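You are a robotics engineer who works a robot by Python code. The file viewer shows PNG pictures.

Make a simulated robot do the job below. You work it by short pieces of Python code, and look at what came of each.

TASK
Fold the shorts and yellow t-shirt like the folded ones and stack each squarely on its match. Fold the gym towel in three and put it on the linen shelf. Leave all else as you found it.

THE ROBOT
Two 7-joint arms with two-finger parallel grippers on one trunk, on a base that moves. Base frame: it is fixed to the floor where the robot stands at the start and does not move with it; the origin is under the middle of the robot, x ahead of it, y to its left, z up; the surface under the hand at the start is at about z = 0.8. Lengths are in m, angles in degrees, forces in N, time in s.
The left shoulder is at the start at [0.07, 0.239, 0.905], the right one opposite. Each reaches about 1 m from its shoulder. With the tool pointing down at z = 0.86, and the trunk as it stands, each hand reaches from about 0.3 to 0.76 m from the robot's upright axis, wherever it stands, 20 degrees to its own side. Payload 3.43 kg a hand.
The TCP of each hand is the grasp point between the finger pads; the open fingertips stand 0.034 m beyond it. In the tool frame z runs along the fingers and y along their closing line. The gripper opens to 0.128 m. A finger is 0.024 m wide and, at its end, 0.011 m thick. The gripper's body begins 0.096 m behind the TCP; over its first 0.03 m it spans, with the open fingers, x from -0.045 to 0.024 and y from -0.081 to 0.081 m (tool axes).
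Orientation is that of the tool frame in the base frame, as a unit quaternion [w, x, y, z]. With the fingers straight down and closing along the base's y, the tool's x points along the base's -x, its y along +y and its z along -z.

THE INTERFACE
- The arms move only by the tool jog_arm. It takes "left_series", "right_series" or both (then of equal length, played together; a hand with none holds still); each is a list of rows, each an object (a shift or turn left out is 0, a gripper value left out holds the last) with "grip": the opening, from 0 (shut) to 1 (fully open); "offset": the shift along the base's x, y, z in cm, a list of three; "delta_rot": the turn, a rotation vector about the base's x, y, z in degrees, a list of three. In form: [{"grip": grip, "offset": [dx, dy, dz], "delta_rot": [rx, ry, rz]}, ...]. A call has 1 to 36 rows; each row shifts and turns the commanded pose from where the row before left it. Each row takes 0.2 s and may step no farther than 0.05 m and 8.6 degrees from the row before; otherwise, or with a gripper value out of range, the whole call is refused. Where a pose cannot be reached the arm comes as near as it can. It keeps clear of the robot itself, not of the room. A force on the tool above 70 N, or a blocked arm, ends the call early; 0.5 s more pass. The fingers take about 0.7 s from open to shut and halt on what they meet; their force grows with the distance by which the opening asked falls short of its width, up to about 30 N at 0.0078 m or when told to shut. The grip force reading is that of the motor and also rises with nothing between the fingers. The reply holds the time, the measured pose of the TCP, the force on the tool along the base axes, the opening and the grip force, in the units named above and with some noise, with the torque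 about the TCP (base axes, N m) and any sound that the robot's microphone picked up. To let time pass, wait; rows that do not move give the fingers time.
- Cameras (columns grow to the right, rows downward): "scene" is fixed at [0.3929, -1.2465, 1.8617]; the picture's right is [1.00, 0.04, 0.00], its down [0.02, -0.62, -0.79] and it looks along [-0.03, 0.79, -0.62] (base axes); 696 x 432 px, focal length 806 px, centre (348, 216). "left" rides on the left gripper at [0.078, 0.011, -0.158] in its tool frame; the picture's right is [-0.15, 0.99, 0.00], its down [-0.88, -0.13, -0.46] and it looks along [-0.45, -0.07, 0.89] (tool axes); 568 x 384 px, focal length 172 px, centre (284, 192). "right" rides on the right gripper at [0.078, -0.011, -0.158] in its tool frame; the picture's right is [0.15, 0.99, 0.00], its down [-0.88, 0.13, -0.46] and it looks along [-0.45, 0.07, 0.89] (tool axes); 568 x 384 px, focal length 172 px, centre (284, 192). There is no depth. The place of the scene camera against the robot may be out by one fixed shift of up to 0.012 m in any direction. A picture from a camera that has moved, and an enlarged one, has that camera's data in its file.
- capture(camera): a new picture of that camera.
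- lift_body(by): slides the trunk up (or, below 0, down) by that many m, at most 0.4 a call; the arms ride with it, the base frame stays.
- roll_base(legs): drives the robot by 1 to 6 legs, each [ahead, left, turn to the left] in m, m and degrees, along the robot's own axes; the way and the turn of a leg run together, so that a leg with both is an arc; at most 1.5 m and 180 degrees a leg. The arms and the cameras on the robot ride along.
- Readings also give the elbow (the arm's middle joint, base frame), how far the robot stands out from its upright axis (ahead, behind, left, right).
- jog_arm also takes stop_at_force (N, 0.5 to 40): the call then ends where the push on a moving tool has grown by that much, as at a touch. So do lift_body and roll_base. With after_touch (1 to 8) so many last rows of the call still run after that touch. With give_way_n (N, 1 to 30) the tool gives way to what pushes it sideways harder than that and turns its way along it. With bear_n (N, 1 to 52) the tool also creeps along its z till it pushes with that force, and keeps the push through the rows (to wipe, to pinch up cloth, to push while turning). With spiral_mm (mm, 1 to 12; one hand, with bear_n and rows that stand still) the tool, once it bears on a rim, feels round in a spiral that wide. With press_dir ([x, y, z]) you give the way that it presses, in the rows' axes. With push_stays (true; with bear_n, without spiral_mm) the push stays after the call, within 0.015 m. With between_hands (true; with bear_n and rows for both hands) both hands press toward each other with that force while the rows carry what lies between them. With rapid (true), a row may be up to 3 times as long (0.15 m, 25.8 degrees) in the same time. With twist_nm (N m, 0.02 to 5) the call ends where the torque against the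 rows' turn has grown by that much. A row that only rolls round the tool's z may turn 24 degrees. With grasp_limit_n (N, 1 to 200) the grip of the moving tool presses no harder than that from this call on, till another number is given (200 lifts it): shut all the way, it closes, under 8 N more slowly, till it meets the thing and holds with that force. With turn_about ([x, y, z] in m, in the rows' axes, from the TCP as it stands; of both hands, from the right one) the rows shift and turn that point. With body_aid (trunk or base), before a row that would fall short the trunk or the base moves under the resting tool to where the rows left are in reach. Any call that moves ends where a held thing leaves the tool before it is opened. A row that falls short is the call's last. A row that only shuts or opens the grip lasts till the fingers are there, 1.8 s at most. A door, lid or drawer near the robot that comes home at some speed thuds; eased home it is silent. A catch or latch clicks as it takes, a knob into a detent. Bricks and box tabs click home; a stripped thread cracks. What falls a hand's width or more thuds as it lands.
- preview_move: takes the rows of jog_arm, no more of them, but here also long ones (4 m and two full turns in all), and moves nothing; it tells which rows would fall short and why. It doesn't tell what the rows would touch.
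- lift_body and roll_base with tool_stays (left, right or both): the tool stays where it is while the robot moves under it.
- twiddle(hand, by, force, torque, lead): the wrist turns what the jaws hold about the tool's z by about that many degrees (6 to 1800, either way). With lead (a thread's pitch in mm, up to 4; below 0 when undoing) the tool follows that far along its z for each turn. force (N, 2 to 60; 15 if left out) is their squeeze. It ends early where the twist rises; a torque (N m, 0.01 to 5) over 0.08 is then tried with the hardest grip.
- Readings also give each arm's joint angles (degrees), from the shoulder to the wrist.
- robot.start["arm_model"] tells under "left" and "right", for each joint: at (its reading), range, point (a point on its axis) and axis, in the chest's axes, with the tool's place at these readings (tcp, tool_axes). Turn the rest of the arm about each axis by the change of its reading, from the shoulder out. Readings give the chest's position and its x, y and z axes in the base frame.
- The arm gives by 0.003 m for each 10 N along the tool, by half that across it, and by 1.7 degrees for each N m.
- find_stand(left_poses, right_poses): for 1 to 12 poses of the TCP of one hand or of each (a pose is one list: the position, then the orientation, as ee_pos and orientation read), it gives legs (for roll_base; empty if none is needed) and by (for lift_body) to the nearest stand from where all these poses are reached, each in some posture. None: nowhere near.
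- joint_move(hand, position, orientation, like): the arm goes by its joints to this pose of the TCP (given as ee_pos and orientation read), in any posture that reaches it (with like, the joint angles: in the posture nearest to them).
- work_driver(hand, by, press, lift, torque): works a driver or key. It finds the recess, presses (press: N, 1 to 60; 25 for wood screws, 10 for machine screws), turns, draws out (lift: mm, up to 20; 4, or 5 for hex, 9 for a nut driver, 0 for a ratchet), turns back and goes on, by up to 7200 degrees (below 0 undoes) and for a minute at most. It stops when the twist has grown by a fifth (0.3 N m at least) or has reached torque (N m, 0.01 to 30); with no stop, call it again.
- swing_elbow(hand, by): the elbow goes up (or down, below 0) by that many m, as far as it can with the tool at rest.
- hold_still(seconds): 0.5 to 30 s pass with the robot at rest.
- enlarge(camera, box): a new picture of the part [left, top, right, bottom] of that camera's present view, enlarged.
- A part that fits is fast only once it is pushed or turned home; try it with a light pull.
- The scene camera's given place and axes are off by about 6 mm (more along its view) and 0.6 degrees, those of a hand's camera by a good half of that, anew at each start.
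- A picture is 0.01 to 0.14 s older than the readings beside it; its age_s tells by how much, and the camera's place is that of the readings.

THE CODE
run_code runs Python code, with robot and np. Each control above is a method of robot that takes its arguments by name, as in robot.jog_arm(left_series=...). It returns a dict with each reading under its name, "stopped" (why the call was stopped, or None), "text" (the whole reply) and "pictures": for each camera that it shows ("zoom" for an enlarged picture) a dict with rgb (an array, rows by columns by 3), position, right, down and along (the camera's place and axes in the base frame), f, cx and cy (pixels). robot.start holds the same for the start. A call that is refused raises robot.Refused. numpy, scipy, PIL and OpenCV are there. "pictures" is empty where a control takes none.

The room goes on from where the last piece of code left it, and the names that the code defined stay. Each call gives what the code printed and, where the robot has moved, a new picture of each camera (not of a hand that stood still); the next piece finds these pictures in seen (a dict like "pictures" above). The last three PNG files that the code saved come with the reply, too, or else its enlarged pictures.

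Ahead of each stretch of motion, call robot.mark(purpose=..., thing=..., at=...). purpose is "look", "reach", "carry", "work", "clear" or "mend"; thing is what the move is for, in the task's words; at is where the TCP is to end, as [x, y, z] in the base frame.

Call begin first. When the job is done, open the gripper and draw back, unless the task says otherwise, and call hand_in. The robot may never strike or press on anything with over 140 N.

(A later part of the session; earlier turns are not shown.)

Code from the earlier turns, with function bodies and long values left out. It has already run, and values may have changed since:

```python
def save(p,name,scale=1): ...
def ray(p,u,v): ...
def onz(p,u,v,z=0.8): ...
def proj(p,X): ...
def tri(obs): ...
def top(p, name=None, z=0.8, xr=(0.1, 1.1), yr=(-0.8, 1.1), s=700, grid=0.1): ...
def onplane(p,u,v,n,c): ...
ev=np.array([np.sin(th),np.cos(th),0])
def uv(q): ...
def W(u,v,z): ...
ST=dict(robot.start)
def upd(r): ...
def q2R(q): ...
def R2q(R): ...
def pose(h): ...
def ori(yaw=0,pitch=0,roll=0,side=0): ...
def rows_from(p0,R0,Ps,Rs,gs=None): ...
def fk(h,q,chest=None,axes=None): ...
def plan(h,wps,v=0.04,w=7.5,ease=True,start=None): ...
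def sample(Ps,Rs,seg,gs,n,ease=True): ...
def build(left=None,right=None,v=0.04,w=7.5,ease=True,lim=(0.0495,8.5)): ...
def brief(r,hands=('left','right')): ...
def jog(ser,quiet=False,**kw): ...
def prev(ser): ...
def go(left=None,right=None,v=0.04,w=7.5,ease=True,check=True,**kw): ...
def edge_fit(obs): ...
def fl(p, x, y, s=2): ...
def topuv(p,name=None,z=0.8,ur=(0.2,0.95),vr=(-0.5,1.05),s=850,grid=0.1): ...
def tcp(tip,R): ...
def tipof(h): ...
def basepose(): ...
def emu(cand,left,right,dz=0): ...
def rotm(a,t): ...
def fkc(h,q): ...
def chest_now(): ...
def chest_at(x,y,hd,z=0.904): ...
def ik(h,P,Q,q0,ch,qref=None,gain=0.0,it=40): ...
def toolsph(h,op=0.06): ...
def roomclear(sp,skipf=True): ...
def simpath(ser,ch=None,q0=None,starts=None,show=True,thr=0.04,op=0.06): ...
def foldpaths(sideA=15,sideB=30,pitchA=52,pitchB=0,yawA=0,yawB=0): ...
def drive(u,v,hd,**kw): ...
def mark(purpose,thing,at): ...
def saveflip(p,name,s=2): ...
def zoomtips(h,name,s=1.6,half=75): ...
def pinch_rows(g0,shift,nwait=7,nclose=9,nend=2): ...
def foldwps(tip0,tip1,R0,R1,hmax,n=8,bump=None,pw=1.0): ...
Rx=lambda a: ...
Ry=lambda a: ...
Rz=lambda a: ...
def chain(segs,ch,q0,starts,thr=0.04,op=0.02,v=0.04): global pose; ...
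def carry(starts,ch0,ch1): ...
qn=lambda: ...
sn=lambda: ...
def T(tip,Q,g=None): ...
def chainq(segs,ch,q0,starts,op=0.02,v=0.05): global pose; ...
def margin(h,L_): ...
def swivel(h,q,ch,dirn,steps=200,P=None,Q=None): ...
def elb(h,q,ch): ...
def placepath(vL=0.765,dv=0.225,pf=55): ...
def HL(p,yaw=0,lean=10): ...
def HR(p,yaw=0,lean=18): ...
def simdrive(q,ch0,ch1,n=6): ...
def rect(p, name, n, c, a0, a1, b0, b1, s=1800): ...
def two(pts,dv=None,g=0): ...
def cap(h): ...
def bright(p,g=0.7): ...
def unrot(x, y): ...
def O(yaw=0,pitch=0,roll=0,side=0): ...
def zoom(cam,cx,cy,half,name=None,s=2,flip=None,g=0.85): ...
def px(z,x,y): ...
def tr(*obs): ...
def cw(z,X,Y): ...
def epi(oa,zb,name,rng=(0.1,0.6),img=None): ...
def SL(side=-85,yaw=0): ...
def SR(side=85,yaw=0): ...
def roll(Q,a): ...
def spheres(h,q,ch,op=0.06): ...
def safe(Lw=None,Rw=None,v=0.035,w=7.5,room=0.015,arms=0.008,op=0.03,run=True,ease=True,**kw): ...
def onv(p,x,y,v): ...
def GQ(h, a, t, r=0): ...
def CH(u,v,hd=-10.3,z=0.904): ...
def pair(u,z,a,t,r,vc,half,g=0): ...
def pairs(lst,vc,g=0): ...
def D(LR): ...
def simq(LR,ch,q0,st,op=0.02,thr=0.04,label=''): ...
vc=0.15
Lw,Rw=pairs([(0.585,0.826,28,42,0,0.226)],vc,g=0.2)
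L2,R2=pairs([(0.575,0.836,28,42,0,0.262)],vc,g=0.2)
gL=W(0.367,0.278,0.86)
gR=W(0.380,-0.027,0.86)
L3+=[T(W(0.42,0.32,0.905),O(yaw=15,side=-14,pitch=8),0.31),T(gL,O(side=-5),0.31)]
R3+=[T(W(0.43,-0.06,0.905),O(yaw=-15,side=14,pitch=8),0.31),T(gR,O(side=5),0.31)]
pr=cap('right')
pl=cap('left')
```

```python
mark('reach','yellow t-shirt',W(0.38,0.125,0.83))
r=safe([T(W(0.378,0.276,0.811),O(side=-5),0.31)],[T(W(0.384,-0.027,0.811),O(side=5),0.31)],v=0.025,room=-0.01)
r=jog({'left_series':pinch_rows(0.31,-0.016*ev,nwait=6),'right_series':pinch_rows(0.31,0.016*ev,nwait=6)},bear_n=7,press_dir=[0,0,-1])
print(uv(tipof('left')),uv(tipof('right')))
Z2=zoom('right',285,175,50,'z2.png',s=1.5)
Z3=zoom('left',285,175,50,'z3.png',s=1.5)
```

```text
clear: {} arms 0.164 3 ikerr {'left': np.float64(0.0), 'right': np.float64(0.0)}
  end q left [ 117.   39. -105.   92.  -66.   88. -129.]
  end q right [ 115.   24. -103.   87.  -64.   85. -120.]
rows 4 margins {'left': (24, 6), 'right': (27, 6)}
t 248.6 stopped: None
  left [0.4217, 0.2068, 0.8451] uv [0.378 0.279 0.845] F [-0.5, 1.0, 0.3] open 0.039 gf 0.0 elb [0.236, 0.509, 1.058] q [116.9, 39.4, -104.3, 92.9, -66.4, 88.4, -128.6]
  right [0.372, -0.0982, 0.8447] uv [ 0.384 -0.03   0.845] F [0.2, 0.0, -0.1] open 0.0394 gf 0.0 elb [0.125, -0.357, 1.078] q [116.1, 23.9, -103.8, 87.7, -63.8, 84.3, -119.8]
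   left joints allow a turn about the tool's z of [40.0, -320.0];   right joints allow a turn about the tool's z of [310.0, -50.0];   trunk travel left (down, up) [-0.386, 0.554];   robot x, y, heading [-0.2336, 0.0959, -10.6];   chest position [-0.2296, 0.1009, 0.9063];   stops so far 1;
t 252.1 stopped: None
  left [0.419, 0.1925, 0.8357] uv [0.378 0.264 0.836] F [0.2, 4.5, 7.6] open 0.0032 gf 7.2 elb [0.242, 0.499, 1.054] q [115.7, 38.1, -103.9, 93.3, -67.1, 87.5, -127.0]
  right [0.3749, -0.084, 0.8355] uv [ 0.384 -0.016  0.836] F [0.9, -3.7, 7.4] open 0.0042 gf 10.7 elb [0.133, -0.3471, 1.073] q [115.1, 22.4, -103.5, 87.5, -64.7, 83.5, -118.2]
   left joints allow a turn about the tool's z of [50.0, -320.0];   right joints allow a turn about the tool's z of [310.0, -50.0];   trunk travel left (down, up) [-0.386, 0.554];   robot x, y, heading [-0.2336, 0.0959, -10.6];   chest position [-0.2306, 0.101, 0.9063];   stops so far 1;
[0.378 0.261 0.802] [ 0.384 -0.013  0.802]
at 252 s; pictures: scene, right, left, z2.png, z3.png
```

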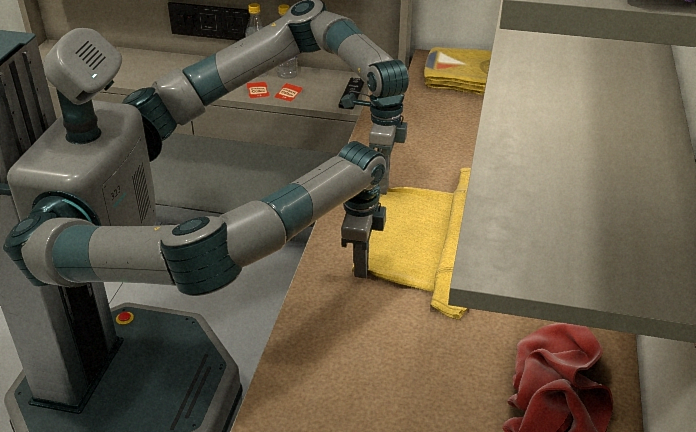

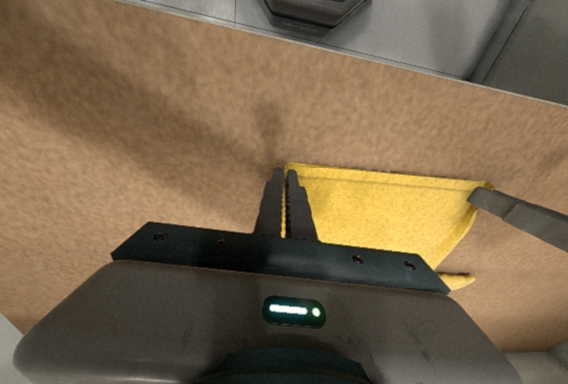

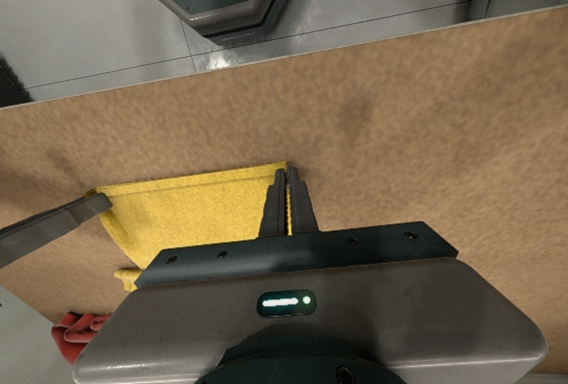

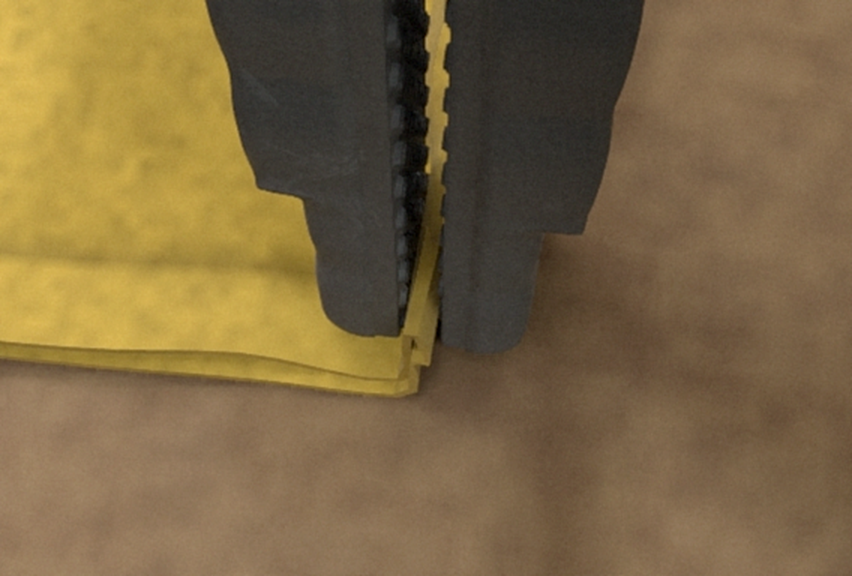

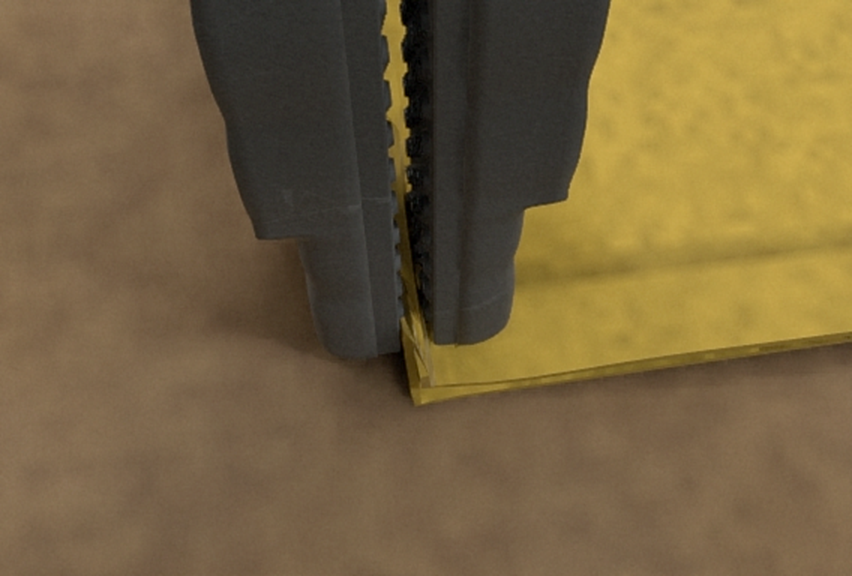

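```python
mark('work','yellow t-shirt',W(0.285,0.14,0.82))
Lw=[T(W(0.372,0.263,0.818),O(side=-5),0),T(W(0.285,0.277,0.818),O(side=-5),0)]
Rw=[T(W(0.377,-0.011,0.818),O(side=5),0),T(W(0.285,0.002,0.818),O(side=5),0)]
r=safe(Lw,Rw,v=0.015,room=-0.01)
Z1=zoom('scene',400,245,100,'z1.png',s=1.6)
```

```text
clear: {} arms 0.135 0 ikerr {'left': np.float64(0.0), 'right': np.float64(0.0)}
  end q left [ 121.   46. -103.  110.  -65.   87. -118.]
  end q right [ 120.   26. -102.  105.  -62.   80. -105.]
rows 9 margins {'left': (26, 6), 'right': (31, 6)}
t 255.2 stopped: None
  left [0.3301, 0.2233, 0.8482] uv [0.285 0.279 0.848] F [0.5, 0.0, -0.6] open 0.0032 gf 7.7 elb [0.205, 0.557, 1.062] q [120.6, 46.5, -102.7, 111.2, -64.9, 87.5, -117.3]
  right [0.2808, -0.0509, 0.8485] uv [0.285 0.    0.849] F [0.5, -0.5, -0.1] open 0.0042 gf 9.7 elb [0.107, -0.365, 1.1] q [119.9, 25.6, -101.7, 105.2, -62.0, 80.2, -104.9]
   left joints allow a turn about the tool's z of [60.0, -310.0];   right joints allow a turn about the tool's z of [310.0, -70.0];   trunk travel left (down, up) [-0.386, 0.554];   robot x, y, heading [-0.2336, 0.0959, -10.6];   chest position [-0.2299, 0.1011, 0.9059];   stops so far 1;
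at 255 s; pictures: scene, right, left, z1.png
```

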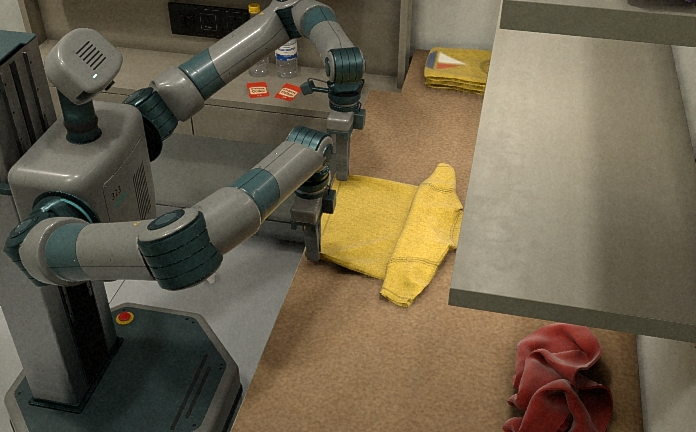

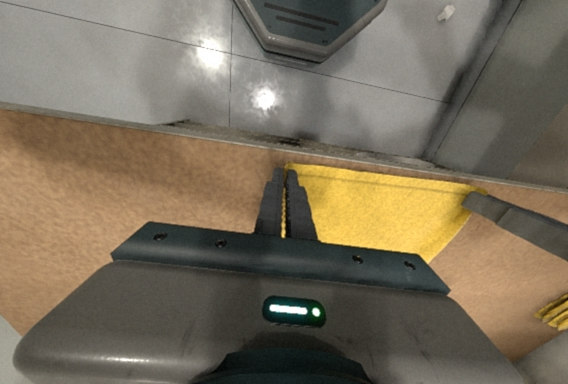

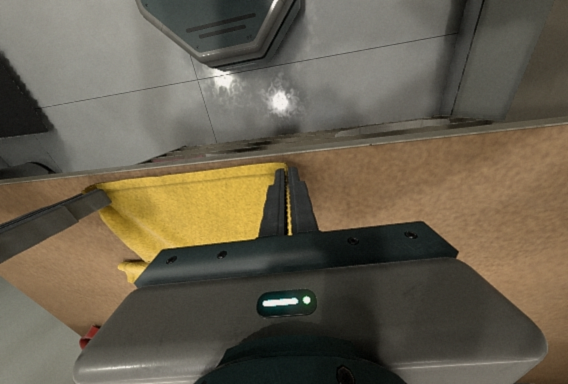

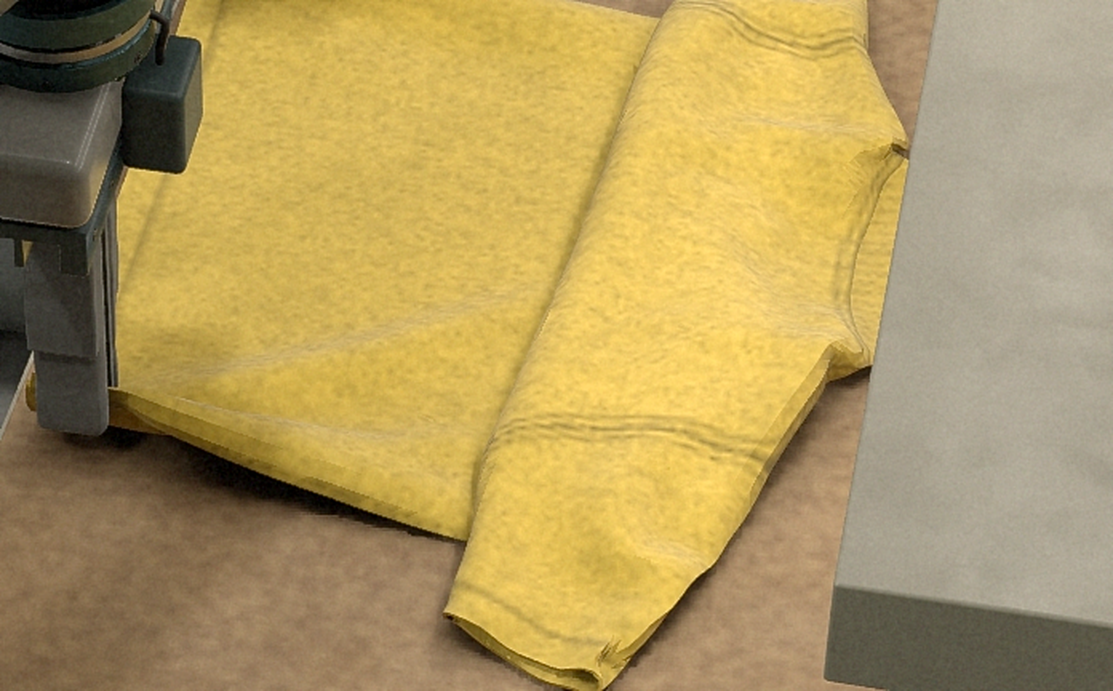

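```python
vh=0.1395
def hp(half,z,lam,g=0,u=0.287):
    return [T(W(u,vh+half,z),O(side=-lam),g)],[T(W(u,vh-half,z),O(side=lam),g)]
Lw=[];Rw=[]
for a in [(0.128,0.838,7),(0.105,0.853,11),(0.075,0.853,16),(0.048,0.838,21),(0.038,0.814,22)]:
    l,r_=hp(*a);Lw+=l;Rw+=r_
mark('work','yellow t-shirt',W(0.287,vh,0.84))
r=safe(Lw,Rw,v=0.014,room=-0.01,arms=0.003,op=0.006)
Z1=zoom('scene',380,235,80,'z1.png',s=1.6)
```

```text
clear: {} arms 0.034 10 ikerr {'left': np.float64(0.0), 'right': np.float64(0.0)}
  end q left [ 115.   45.  -98.  112.  -61.   72. -115.]
  end q right [ 114.   24.  -97.  105.  -63.   65. -102.]
rows 11 margins {'left': (27, 6), 'right': (34, 6)}
t 258.0 stopped: None
  left [0.3169, 0.1371, 0.8456] uv [0.287 0.192 0.846] F [-0.2, 1.0, 0.0] open 0.0032 gf 7.6 elb [0.222, 0.545, 1.041] q [115.1, 45.0, -98.0, 112.3, -61.4, 72.2, -114.2]
  right [0.2977, 0.036, 0.8453] uv [0.286 0.089 0.845] F [-0.9, -0.9, -0.7] open 0.0038 gf 9.3 elb [0.13, -0.354, 1.071] q [114.4, 23.6, -96.8, 105.4, -64.0, 65.8, -101.3]
   left joints allow a turn about the tool's z of [60.0, -320.0];   right joints allow a turn about the tool's z of [320.0, -70.0];   trunk travel left (down, up) [-0.386, 0.554];   robot x, y, heading [-0.2336, 0.0959, -10.6];   chest position [-0.2299, 0.1011, 0.9063];   stops so far 1;
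at 258 s; pictures: scene, right, left, z1.png
```

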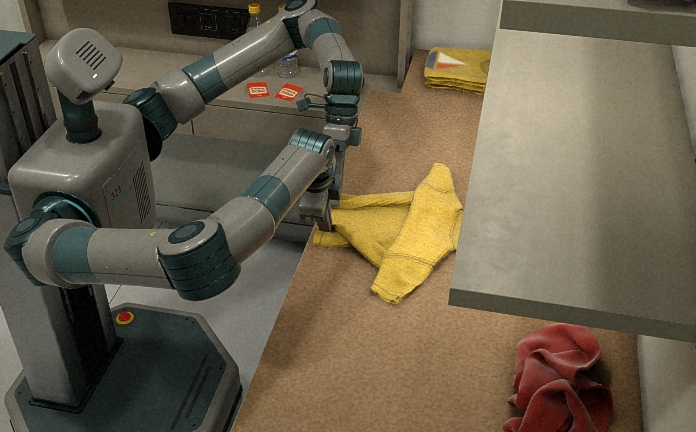

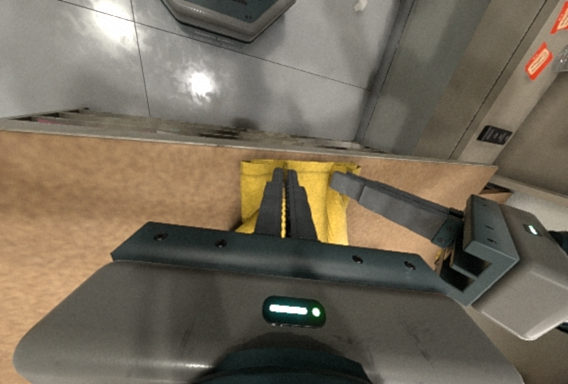

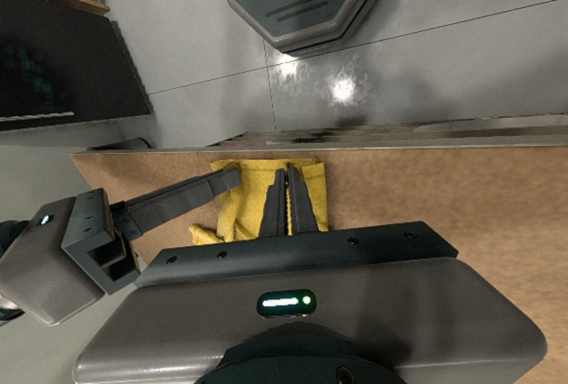

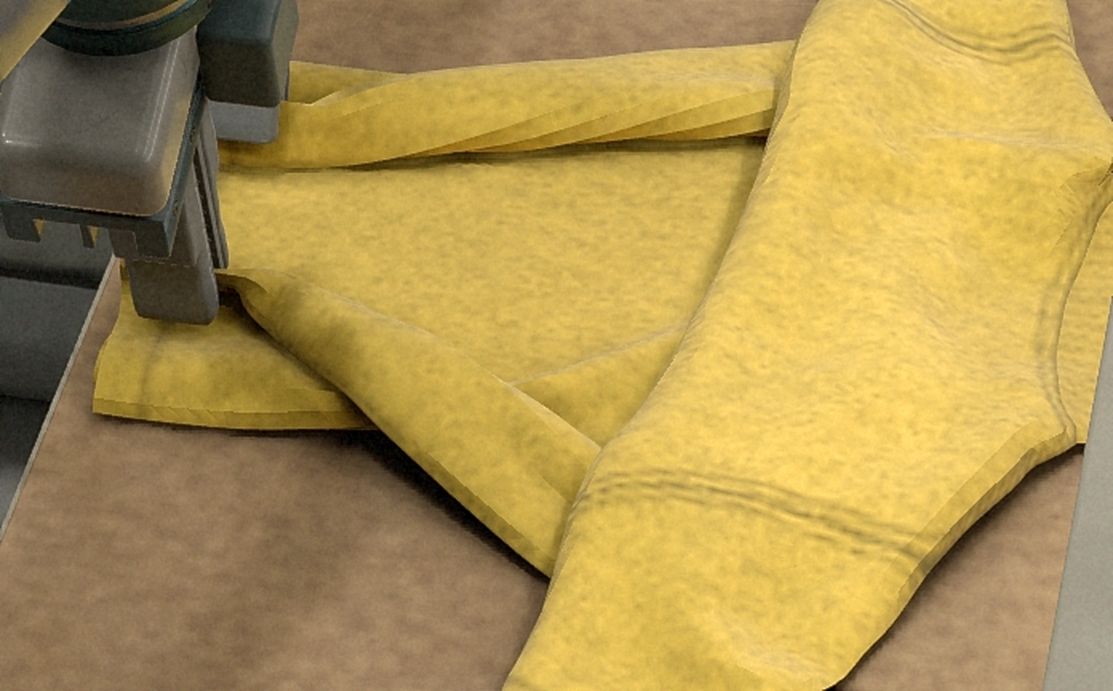

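```python
Z2=zoom('right',300,190,65,'z2.png',s=1.5)
Z3=zoom('left',270,190,65,'z3.png',s=1.5)
Z1=zoom('scene',400,235,115,'z1.png',s=2)
pr=cap('right');pl=cap('left')
print('folds',uv(onz(pr,241,163,0.805)),uv(onz(pl,325,158,0.805)))
topuv(cap('scene'),'t.png',z=0.806,ur=(0.22,0.62),vr=(-0.15,0.45),s=1800,grid=0.05)
```

```text
folds [0.273 0.051 0.805] [0.268 0.227 0.805]
at 258 s; pictures: z3.png, z1.png, t.png
```

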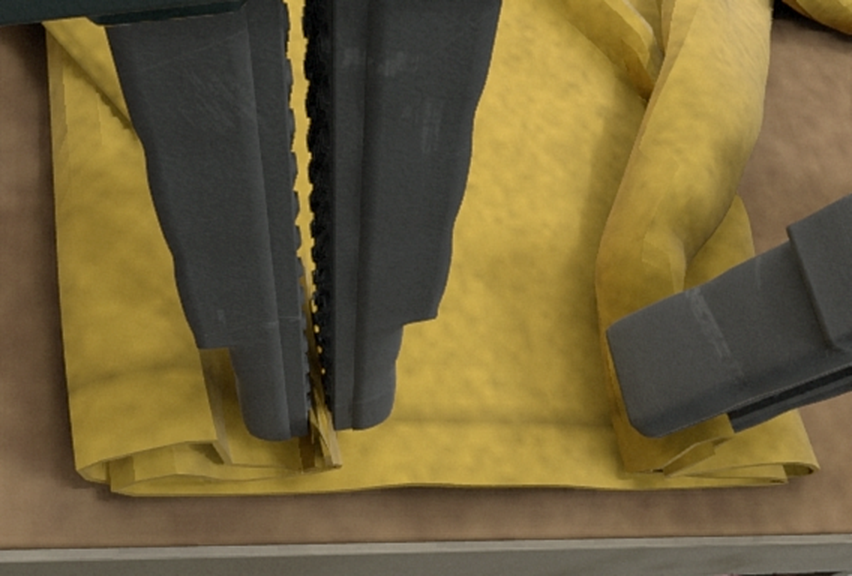

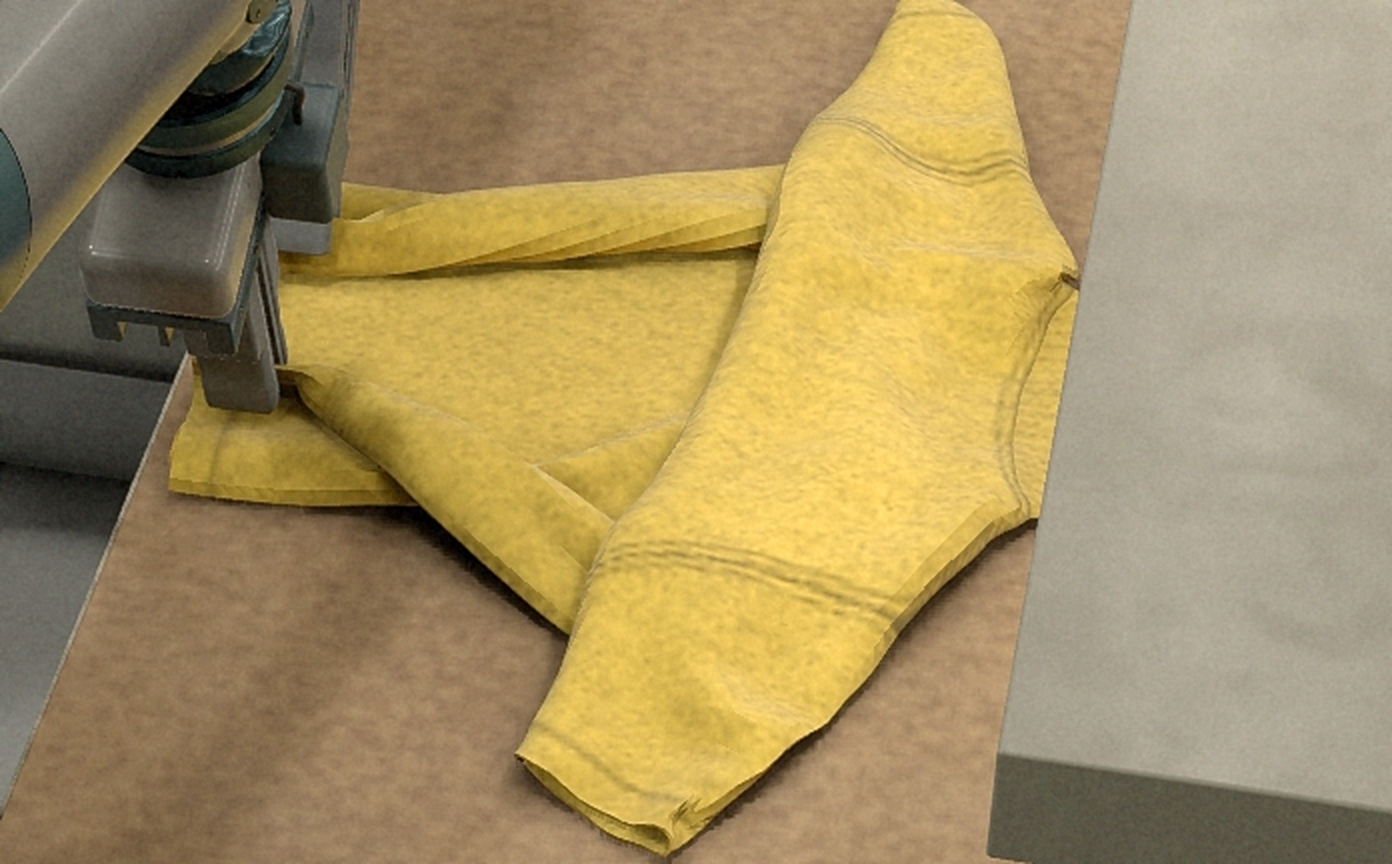

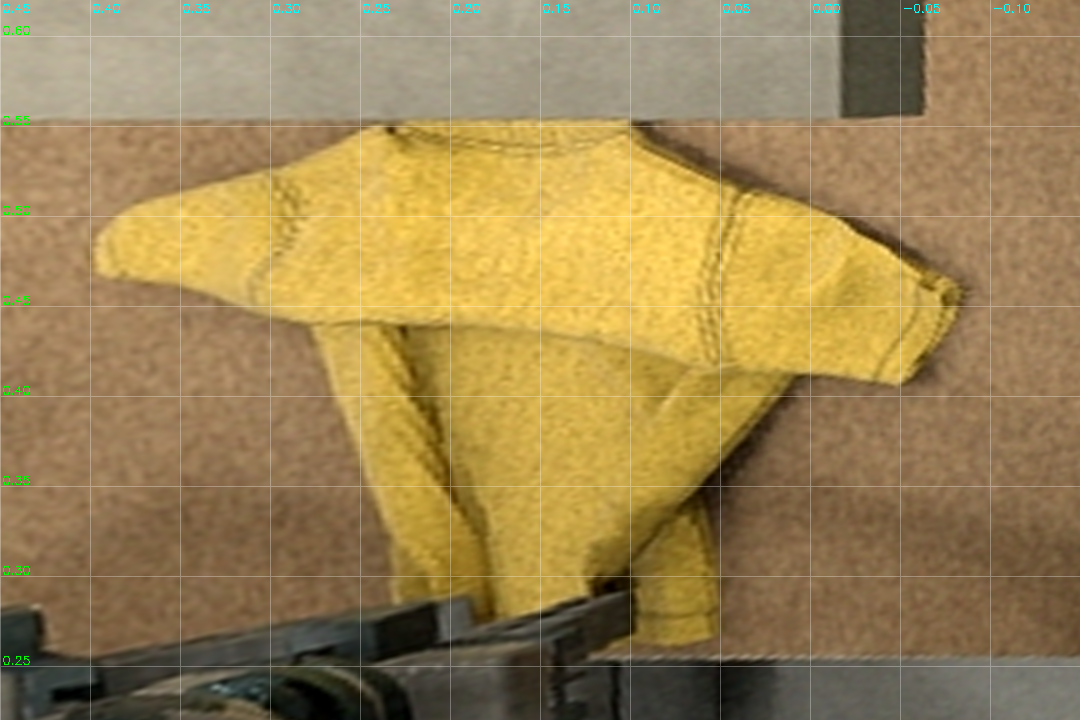

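```python
for ub,vb in [(-0.247,0.053),(-0.17,0.07),(-0.13,0.09)]:
    ch1=CH(ub,vb,-10.6,0.905); st=carry(sn(),chest_now(),ch1); q=qn()
    print('==',ub,vb); simdrive(qn(),chest_now(),ch1)
    q,st=simq(([T(W(0.42,0.26,0.88),O(side=-12,pitch=6),0.3),T(W(0.48,0.375,0.86),O(side=-5,pitch=10),0.3),T(W(0.48,0.375,0.81),O(side=-5,pitch=10),0.3)],[T(W(0.41,0.03,0.88),O(side=12,pitch=6),0.3),T(W(0.455,-0.073,0.86),O(side=5,pitch=10),0.3),T(W(0.455,-0.073,0.81),O(side=5,pitch=10),0.3)]),ch1,q,st)
    q,st=simq(([T(W(0.585,0.36,0.82),O(side=-5,pitch=28),0.3)],[T(W(0.585,-0.07,0.82),O(side=5,pitch=28),0.3)]),ch1,q,st)
    q,st=simq(([T(W(0.585,0.30,0.90),O(side=-5,pitch=30),0.3),T(W(0.585,0.2,0.9),O(side=0,pitch=30),0.3),T(W(0.585,0.11,0.82),O(side=0,pitch=30),0.3)],[T(W(0.585,-0.07,0.82),O(side=10,pitch=28),0.3)]),ch1,q,st)
    q,st=simq(([T(W(0.53,0.16,0.9),O(side=0,pitch=25),0.3),T(W(0.42,0.36,0.9),O(side=0,pitch=10),0.3)],None),ch1,q,st)
    q,st=simq((None,[T(W(0.585,-0.01,0.90),O(side=5,pitch=30),0.3),T(W(0.585,0.1,0.9),O(side=0,pitch=30),0.3),T(W(0.585,0.19,0.82),O(side=-10,pitch=30),0.3)]),ch1,q,st)
```

```text
== -0.247 0.053
drive {}
 | l n10 e0.000 mg(23, 7) j7 q[113, 42, -104, 76, -75, 85, -147] el[0.04, 0.57, 1.03] | r n10 e0.000 mg(30, 6) j7 q[114, 26, -104, 83, -73, 80, -126] el[0.24, -0.31, 1.06] arms0.04 {}
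 | l n4 e0.000 mg(24, 7) j6 q[110, 39, -103, 71, -86, 68, -148] el[0.06, 0.55, 1.02] | r n4 e0.000 mg(37, 6) j5 q[111, 21, -106, 71, -86, 67, -132] el[0.26, -0.27, 1.05] arms0.29 {}
 | l n9 e0.000 mg(24, 7) j5 q[111, 13, -106, 68, -91, 70, -123] el[0.15, 0.39, 1.05] | r n9 e0.000 mg(37, 7) j0 q[110, 24, -103, 71, -84, 65, -135] el[0.26, -0.29, 1.04] arms0.04 {}
 | l n9 e0.000 mg(21, 6) j5 q[123, 42, -103, 84, -73, 94, -139] el[0.01, 0.57, 1.08] arms0.05 {}
 | r n9 e0.020 mg(0, 2) j20 q[103, -23, -90, 21, -109, 84, -133] el[0.19, 0.04, 0.99] arms-0.00 {}
== -0.17 0.07
drive {}
 | l n9 e0.000 mg(26, 6) j5 q[117, 49, -104, 95, -76, 84, -136] el[0.06, 0.63, 1.04] | r n9 e0.000 mg(32, 6) j5 q[118, 34, -104, 100, -74, 79, -117] el[0.29, -0.34, 1.07] arms0.05 {}
 | l n4 e0.000 mg(33, 6) j5 q[114, 46, -104, 91, -90, 70, -135] el[0.09, 0.62, 1.03] | r n4 e0.000 mg(37, 6) j5 q[115, 30, -106, 91, -90, 68, -120] el[0.31, -0.31, 1.06] arms0.29 {}
 | l n9 e0.000 mg(37, 6) j6 q[114, 17, -105, 86, -94, 73, -109] el[0.21, 0.45, 1.07] | r n9 e0.000 mg(41, 3) j0 q[113, 33, -104, 91, -88, 65, -123] el[0.31, -0.33, 1.05] arms0.04 {}
 | l n9 e0.000 mg(20, 6) j5 q[126, 48, -101, 101, -71, 95, -128] el[0.04, 0.62, 1.08] arms-0.02 {}
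 | r n9 e0.000 mg(11, 2) j7 q[114, -12, -109, 58, -88, 81, -110] el[0.28, -0.0, 1.07] arms-0.02 {}
== -0.13 0.09
drive {}
 | l n9 e0.000 mg(26, 6) j6 q[118, 51, -104, 104, -76, 84, -129] el[0.08, 0.67, 1.04] | r n9 e0.000 mg(31, 6) j5 q[119, 39, -104, 109, -74, 79, -113] el[0.31, -0.34, 1.07] arms0.05 {}
 | l n4 e0.000 mg(33, 6) j5 q[116, 48, -104, 100, -91, 71, -127] el[0.11, 0.65, 1.03] | r n4 e0.000 mg(37, 4) j6 q[116, 35, -105, 100, -92, 70, -116] el[0.33, -0.32, 1.06] arms0.29 {}
 | l n9 e0.000 mg(36, 6) j6 q[116, 17, -105, 93, -95, 75, -102] el[0.24, 0.47, 1.08] | r n9 e0.000 mg(42, 3) j0 q[115, 38, -104, 100, -90, 66, -119] el[0.33, -0.34, 1.05] arms0.04 {}
 | l n9 e0.000 mg(19, 6) j5 q[128, 49, -100, 108, -69, 96, -121] el[0.07, 0.65, 1.09] arms-0.04 {}
 | r n9 e0.000 mg(16, 2) j7 q[117, -7, -108, 72, -89, 82, -101] el[0.32, -0.01, 1.09] arms-0.03 {}
at 258 s; pictures: none, as the robot has not moved
```

```python
mark('clear','yellow t-shirt',W(0.29,vh,0.86))
jog({'left_series':[{'grip':0.16},{'grip':0.16}],'right_series':[{'grip':0.16},{'grip':0.16}]},quiet=True)
du,dv=0.117,0.037
Lw=[T(W(0.287,vh+0.048,0.85),O(side=-22),0.16),T(W(0.31,0.24,0.88),O(side=-14,pitch=4),0.28),T(W(0.475-du,0.372-dv,0.875),O(side=-5,pitch=10),0.31)]
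Rw=[T(W(0.287,vh-0.048,0.85),O(side=22),0.16),T(W(0.305,0.03,0.88),O(side=14,pitch=4),0.28),T(W(0.452-du,-0.072-dv,0.875),O(side=5,pitch=10),0.31)]
mark('reach','yellow t-shirt',W(0.465,0.15,0.875))
r=safe(Lw,Rw,v=0.035,room=-0.01,arms=-0.02,op=0.02,quiet=True)
simdrive(qn(),chest_now(),CH(-0.13,0.09,-10.3,0.905))
drive(-0.13,0.09,-10.3)
print(uv(tipof('left')),uv(tipof('right')))
```

```text
clear: {} arms 0.036 0 ikerr {'left': np.float64(0.0), 'right': np.float64(0.0)}
  end q left [ 123.   49. -101.  101.  -71.   90. -129.]
  end q right [ 124.   38. -101.  105.  -68.   85. -116.]
rows 8 margins {'left': (25, 6), 'right': (30, 6)}
drive {}
t 262.7 stopped: None
  left [0.528, 0.2888, 0.9075] uv [0.468 0.379 0.907] F [-0.4, 0.7, -0.2] open 0.0394 gf 0.1 elb [0.306, 0.593, 1.07] q [123.8, 49.1, -101.4, 100.8, -70.5, 89.9, -129.1]
  right [0.4275, -0.1505, 0.9074] uv [ 0.448 -0.072  0.907] F [0.0, -0.3, -0.7] open 0.0394 gf 0.0 elb [0.162, -0.421, 1.102] q [124.4, 38.4, -100.7, 104.9, -68.2, 85.0, -115.6]
   trunk travel left (down, up) [-0.386, 0.554];   robot x, y, heading [-0.1105, 0.115, -10.2];   chest position [-0.1085, 0.1171, 0.9055];   stops so far 1;
base uv [-0.129  0.093  0.   ]
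[0.474 0.376 0.874] [ 0.453 -0.069  0.874]
at 263 s; pictures: scene, right, left
```

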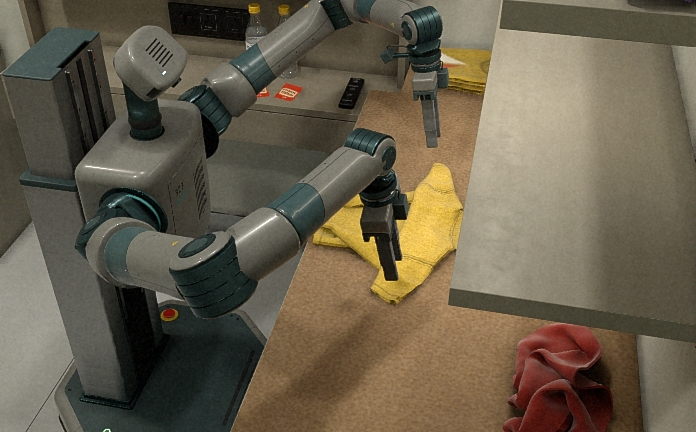

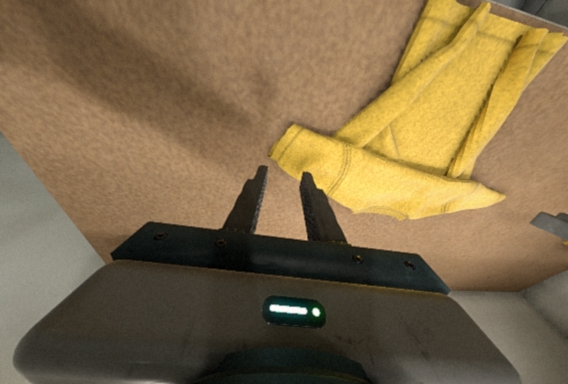

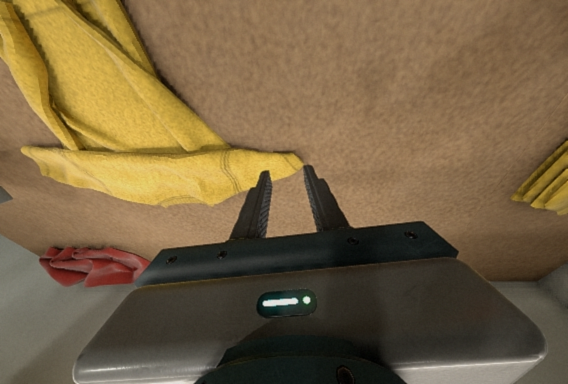

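```python
Z2=zoom('right',295,160,42,'z2.png',s=1.5)
Z3=zoom('left',275,165,42,'z3.png',s=1.5)
Z1=zoom('right',400,125,125,'z1.png',s=2)
pr=cap('right');pl=cap('left')
print('R cuff',uv(onz(pr,270,157,0.803)),uv(onz(pr,293,124,0.803)))
print('L cuff',uv(onz(pl,304,162,0.803)),uv(onz(pl,296,153,0.803)),uv(onz(pl,285,177,0.803)))
```

```text
R cuff [ 0.464 -0.085  0.803] [ 0.41  -0.059  0.803]
L cuff [0.494 0.401 0.803] [0.478 0.39  0.803] [0.519 0.366 0.803]
at 263 s; pictures: z2.png, z3.png, z1.png
```

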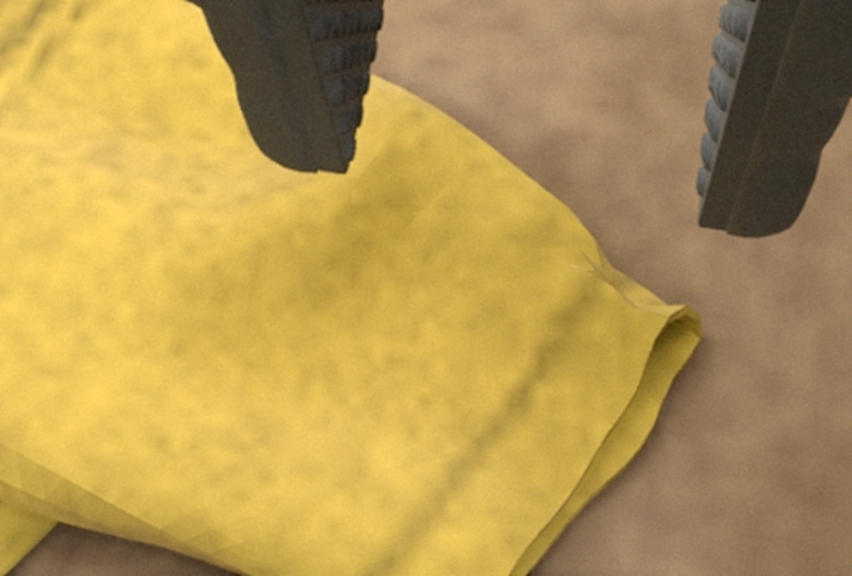

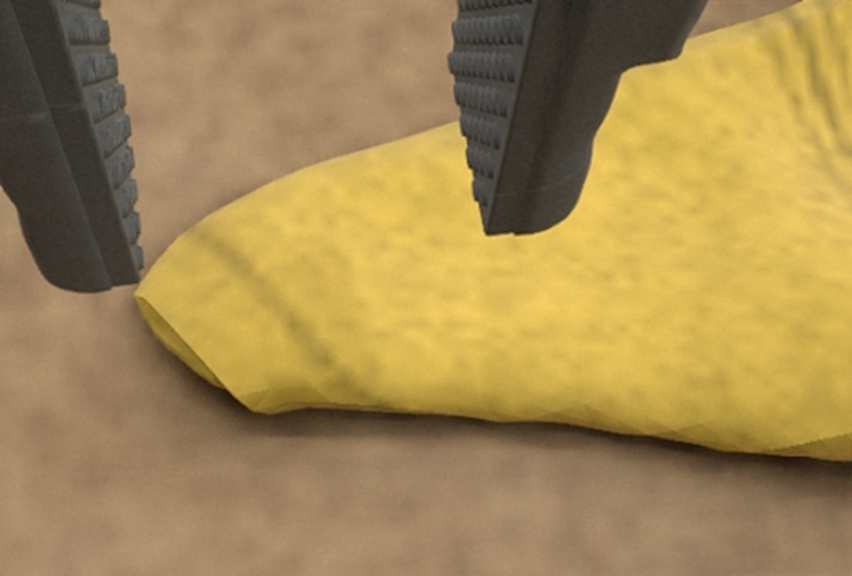

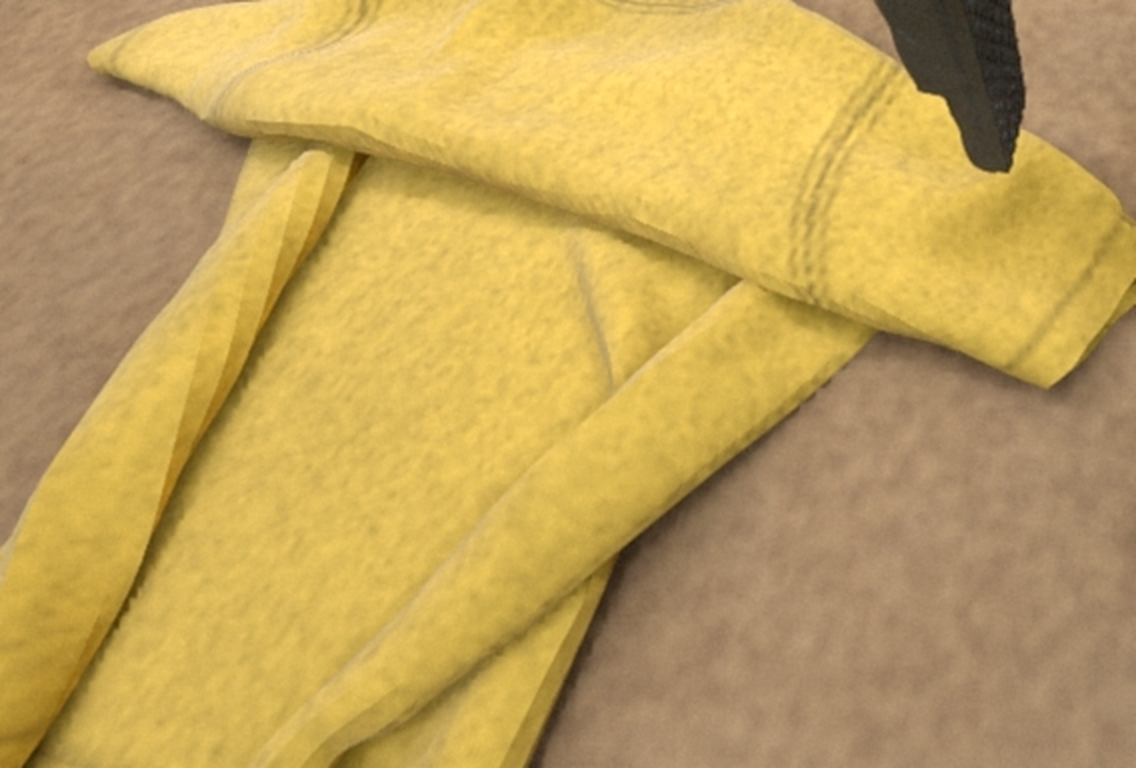

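```python
mark('reach','yellow t-shirt',W(0.47,0.155,0.83))
r=safe([T(W(0.493,0.388,0.813),O(side=-5,pitch=8),0.31)],[T(W(0.453,-0.073,0.813),O(side=5,pitch=8),0.31)],v=0.025,room=-0.01,quiet=True)
r=jog({'left_series':pinch_rows(0.31,-0.014*ev,nwait=6),'right_series':pinch_rows(0.31,0.014*ev,nwait=6)},bear_n=7,press_dir=[0,0,-1])
print(uv(tipof('left')),uv(tipof('right')))
Z2=zoom('right',290,175,50,'z2.png',s=1.5)
Z3=zoom('left',280,175,50,'z3.png',s=1.5)
```

```text
clear: {} arms 0.309 0 ikerr {'left': np.float64(0.0), 'right': np.float64(0.0)}
  end q left [ 118.   49. -104.   99.  -74.   86. -132.]
  end q right [ 119.   40. -104.  108.  -72.   81. -114.]
rows 4 margins {'left': (26, 6), 'right': (31, 6)}
t 267.6 stopped: None
  left [0.5473, 0.2854, 0.8379] uv [0.487 0.379 0.838] F [0.4, 3.6, 7.2] open 0.0035 gf 6.8 elb [0.325, 0.588, 1.036] q [116.5, 48.9, -102.4, 100.7, -75.1, 85.7, -129.7]
  right [0.4292, -0.1423, 0.8365] uv [ 0.448 -0.063  0.837] F [-1.0, -4.3, 7.0] open 0.0032 gf 7.9 elb [0.182, -0.422, 1.071] q [118.8, 38.0, -103.2, 108.5, -72.9, 80.3, -112.4]
   left joints allow a turn about the tool's z of [40.0, -310.0];   right joints allow a turn about the tool's z of [300.0, -60.0];   trunk travel left (down, up) [-0.386, 0.554];   robot x, y, heading [-0.1103, 0.1151, -10.2];   chest position [-0.1099, 0.1173, 0.9054];   stops so far 1;
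[0.492 0.376 0.804] [ 0.452 -0.06   0.803]
at 268 s; pictures: scene, right, left, z2.png, z3.png
```

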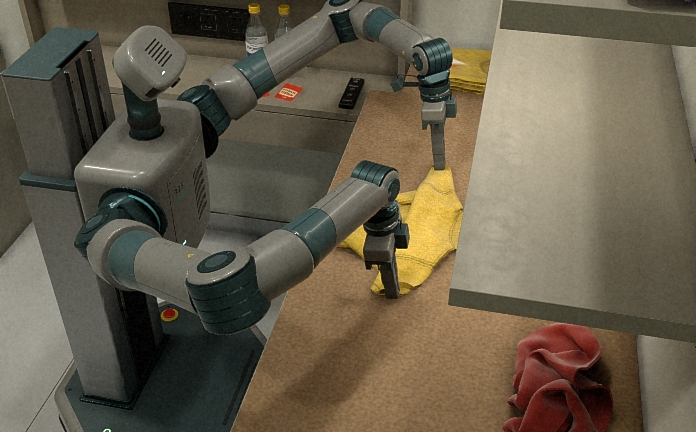

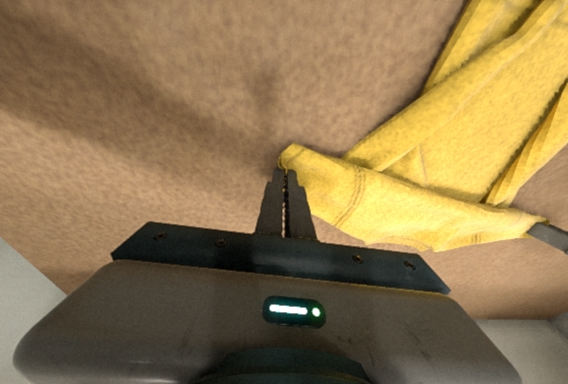

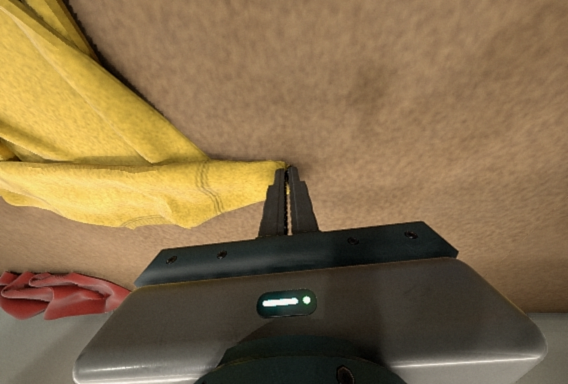

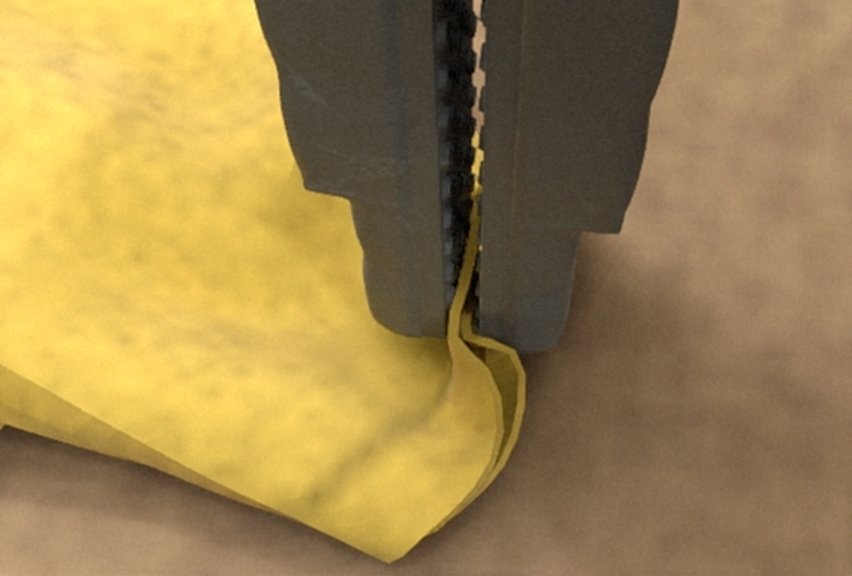

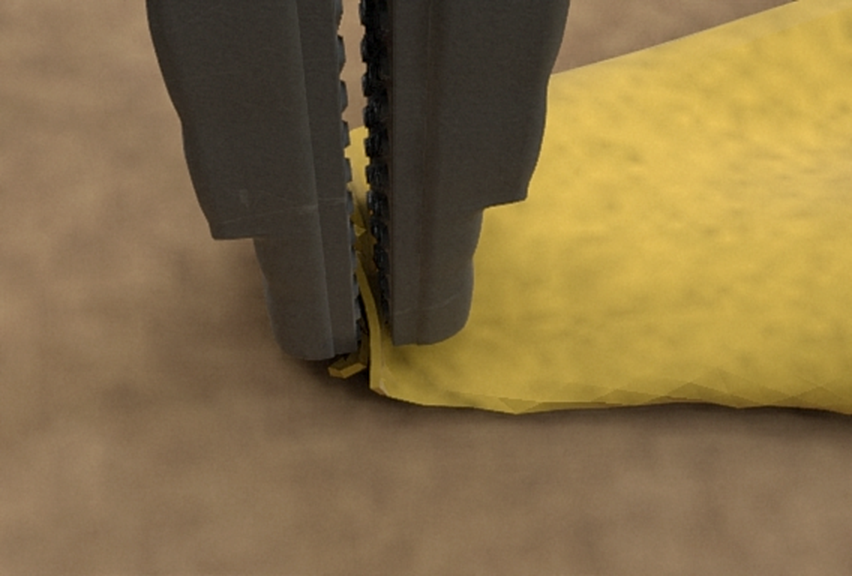

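```python
mark('work','yellow t-shirt',W(0.56,0.15,0.82))
Lw=[T(W(0.497,0.375,0.817),O(side=-6,pitch=10),0),T(W(0.56,0.369,0.822),O(side=-8,pitch=22),0)]
Rw=[T(W(0.462,-0.064,0.817),O(side=6,pitch=10),0),T(W(0.555,-0.073,0.822),O(side=8,pitch=22),0)]
r=safe(Lw,Rw,v=0.014,room=-0.01)
Z1=zoom('scene',390,245,100,'z1.png',s=1.6)
```

```text
clear: {} arms 0.3 0 ikerr {'left': np.float64(0.0), 'right': np.float64(0.0)}
  end q left [ 115.   49. -101.   99.  -84.   75. -132.]
  end q right [ 116.   39. -103.  101.  -84.   72. -119.]
rows 9 margins {'left': (30, 6), 'right': (35, 6)}
t 270.0 stopped: None
  left [0.6054, 0.2685, 0.85] uv [0.548 0.372 0.85 ] F [0.0, 1.2, 0.1] open 0.0035 gf 7.7 elb [0.327, 0.591, 1.025] q [114.3, 49.6, -100.0, 99.8, -84.7, 75.3, -131.0]
  right [0.5202, -0.1725, 0.8497] uv [ 0.543 -0.077  0.85 ] F [0.1, 0.1, -1.5] open 0.0029 gf 8.1 elb [0.184, -0.428, 1.057] q [116.5, 39.0, -103.0, 101.7, -84.8, 71.9, -118.5]
   left joints allow a turn about the tool's z of [40.0, -300.0];   right joints allow a turn about the tool's z of [290.0, -50.0];   trunk travel left (down, up) [-0.386, 0.554];   robot x, y, heading [-0.1103, 0.115, -10.2];   chest position [-0.1086, 0.117, 0.9057];   stops so far 1;
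at 270 s; pictures: scene, right, left, z1.png
```

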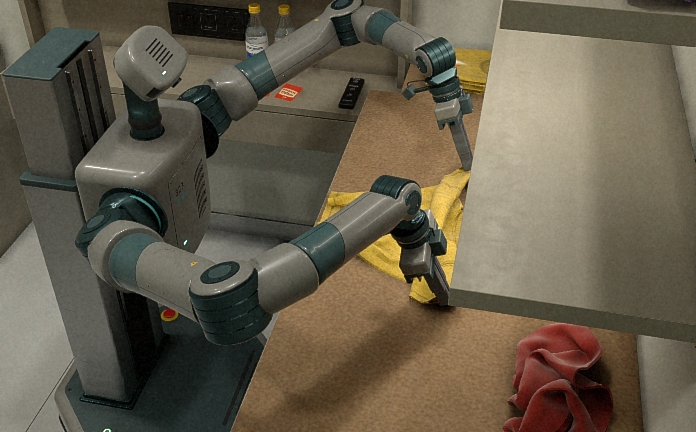

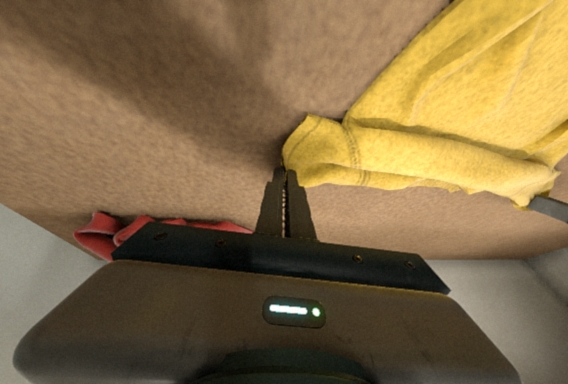

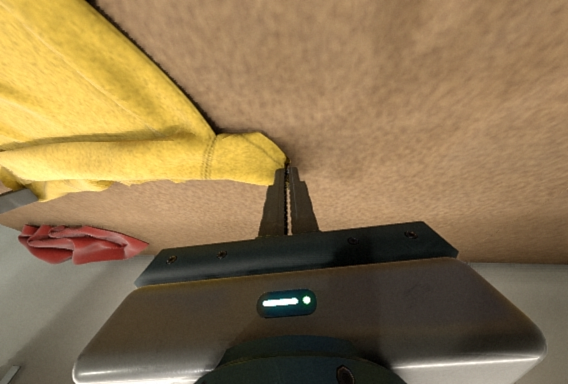

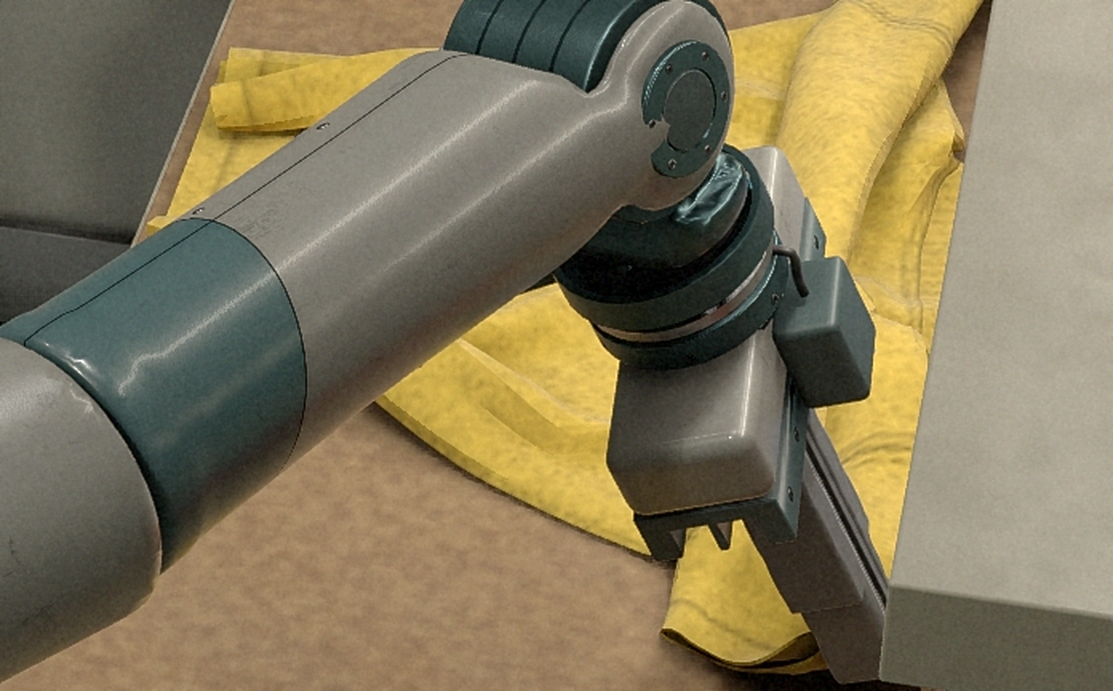

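```python
Z2=zoom('right',430,150,125,'z2.png',s=2.2)
Z3=zoom('left',130,150,130,'z3.png',s=2.2)
Z1=zoom('scene',450,215,42,'z1.png',s=1.6)
```

```text
at 270 s; pictures: z2.png, z3.png, z1.png
```

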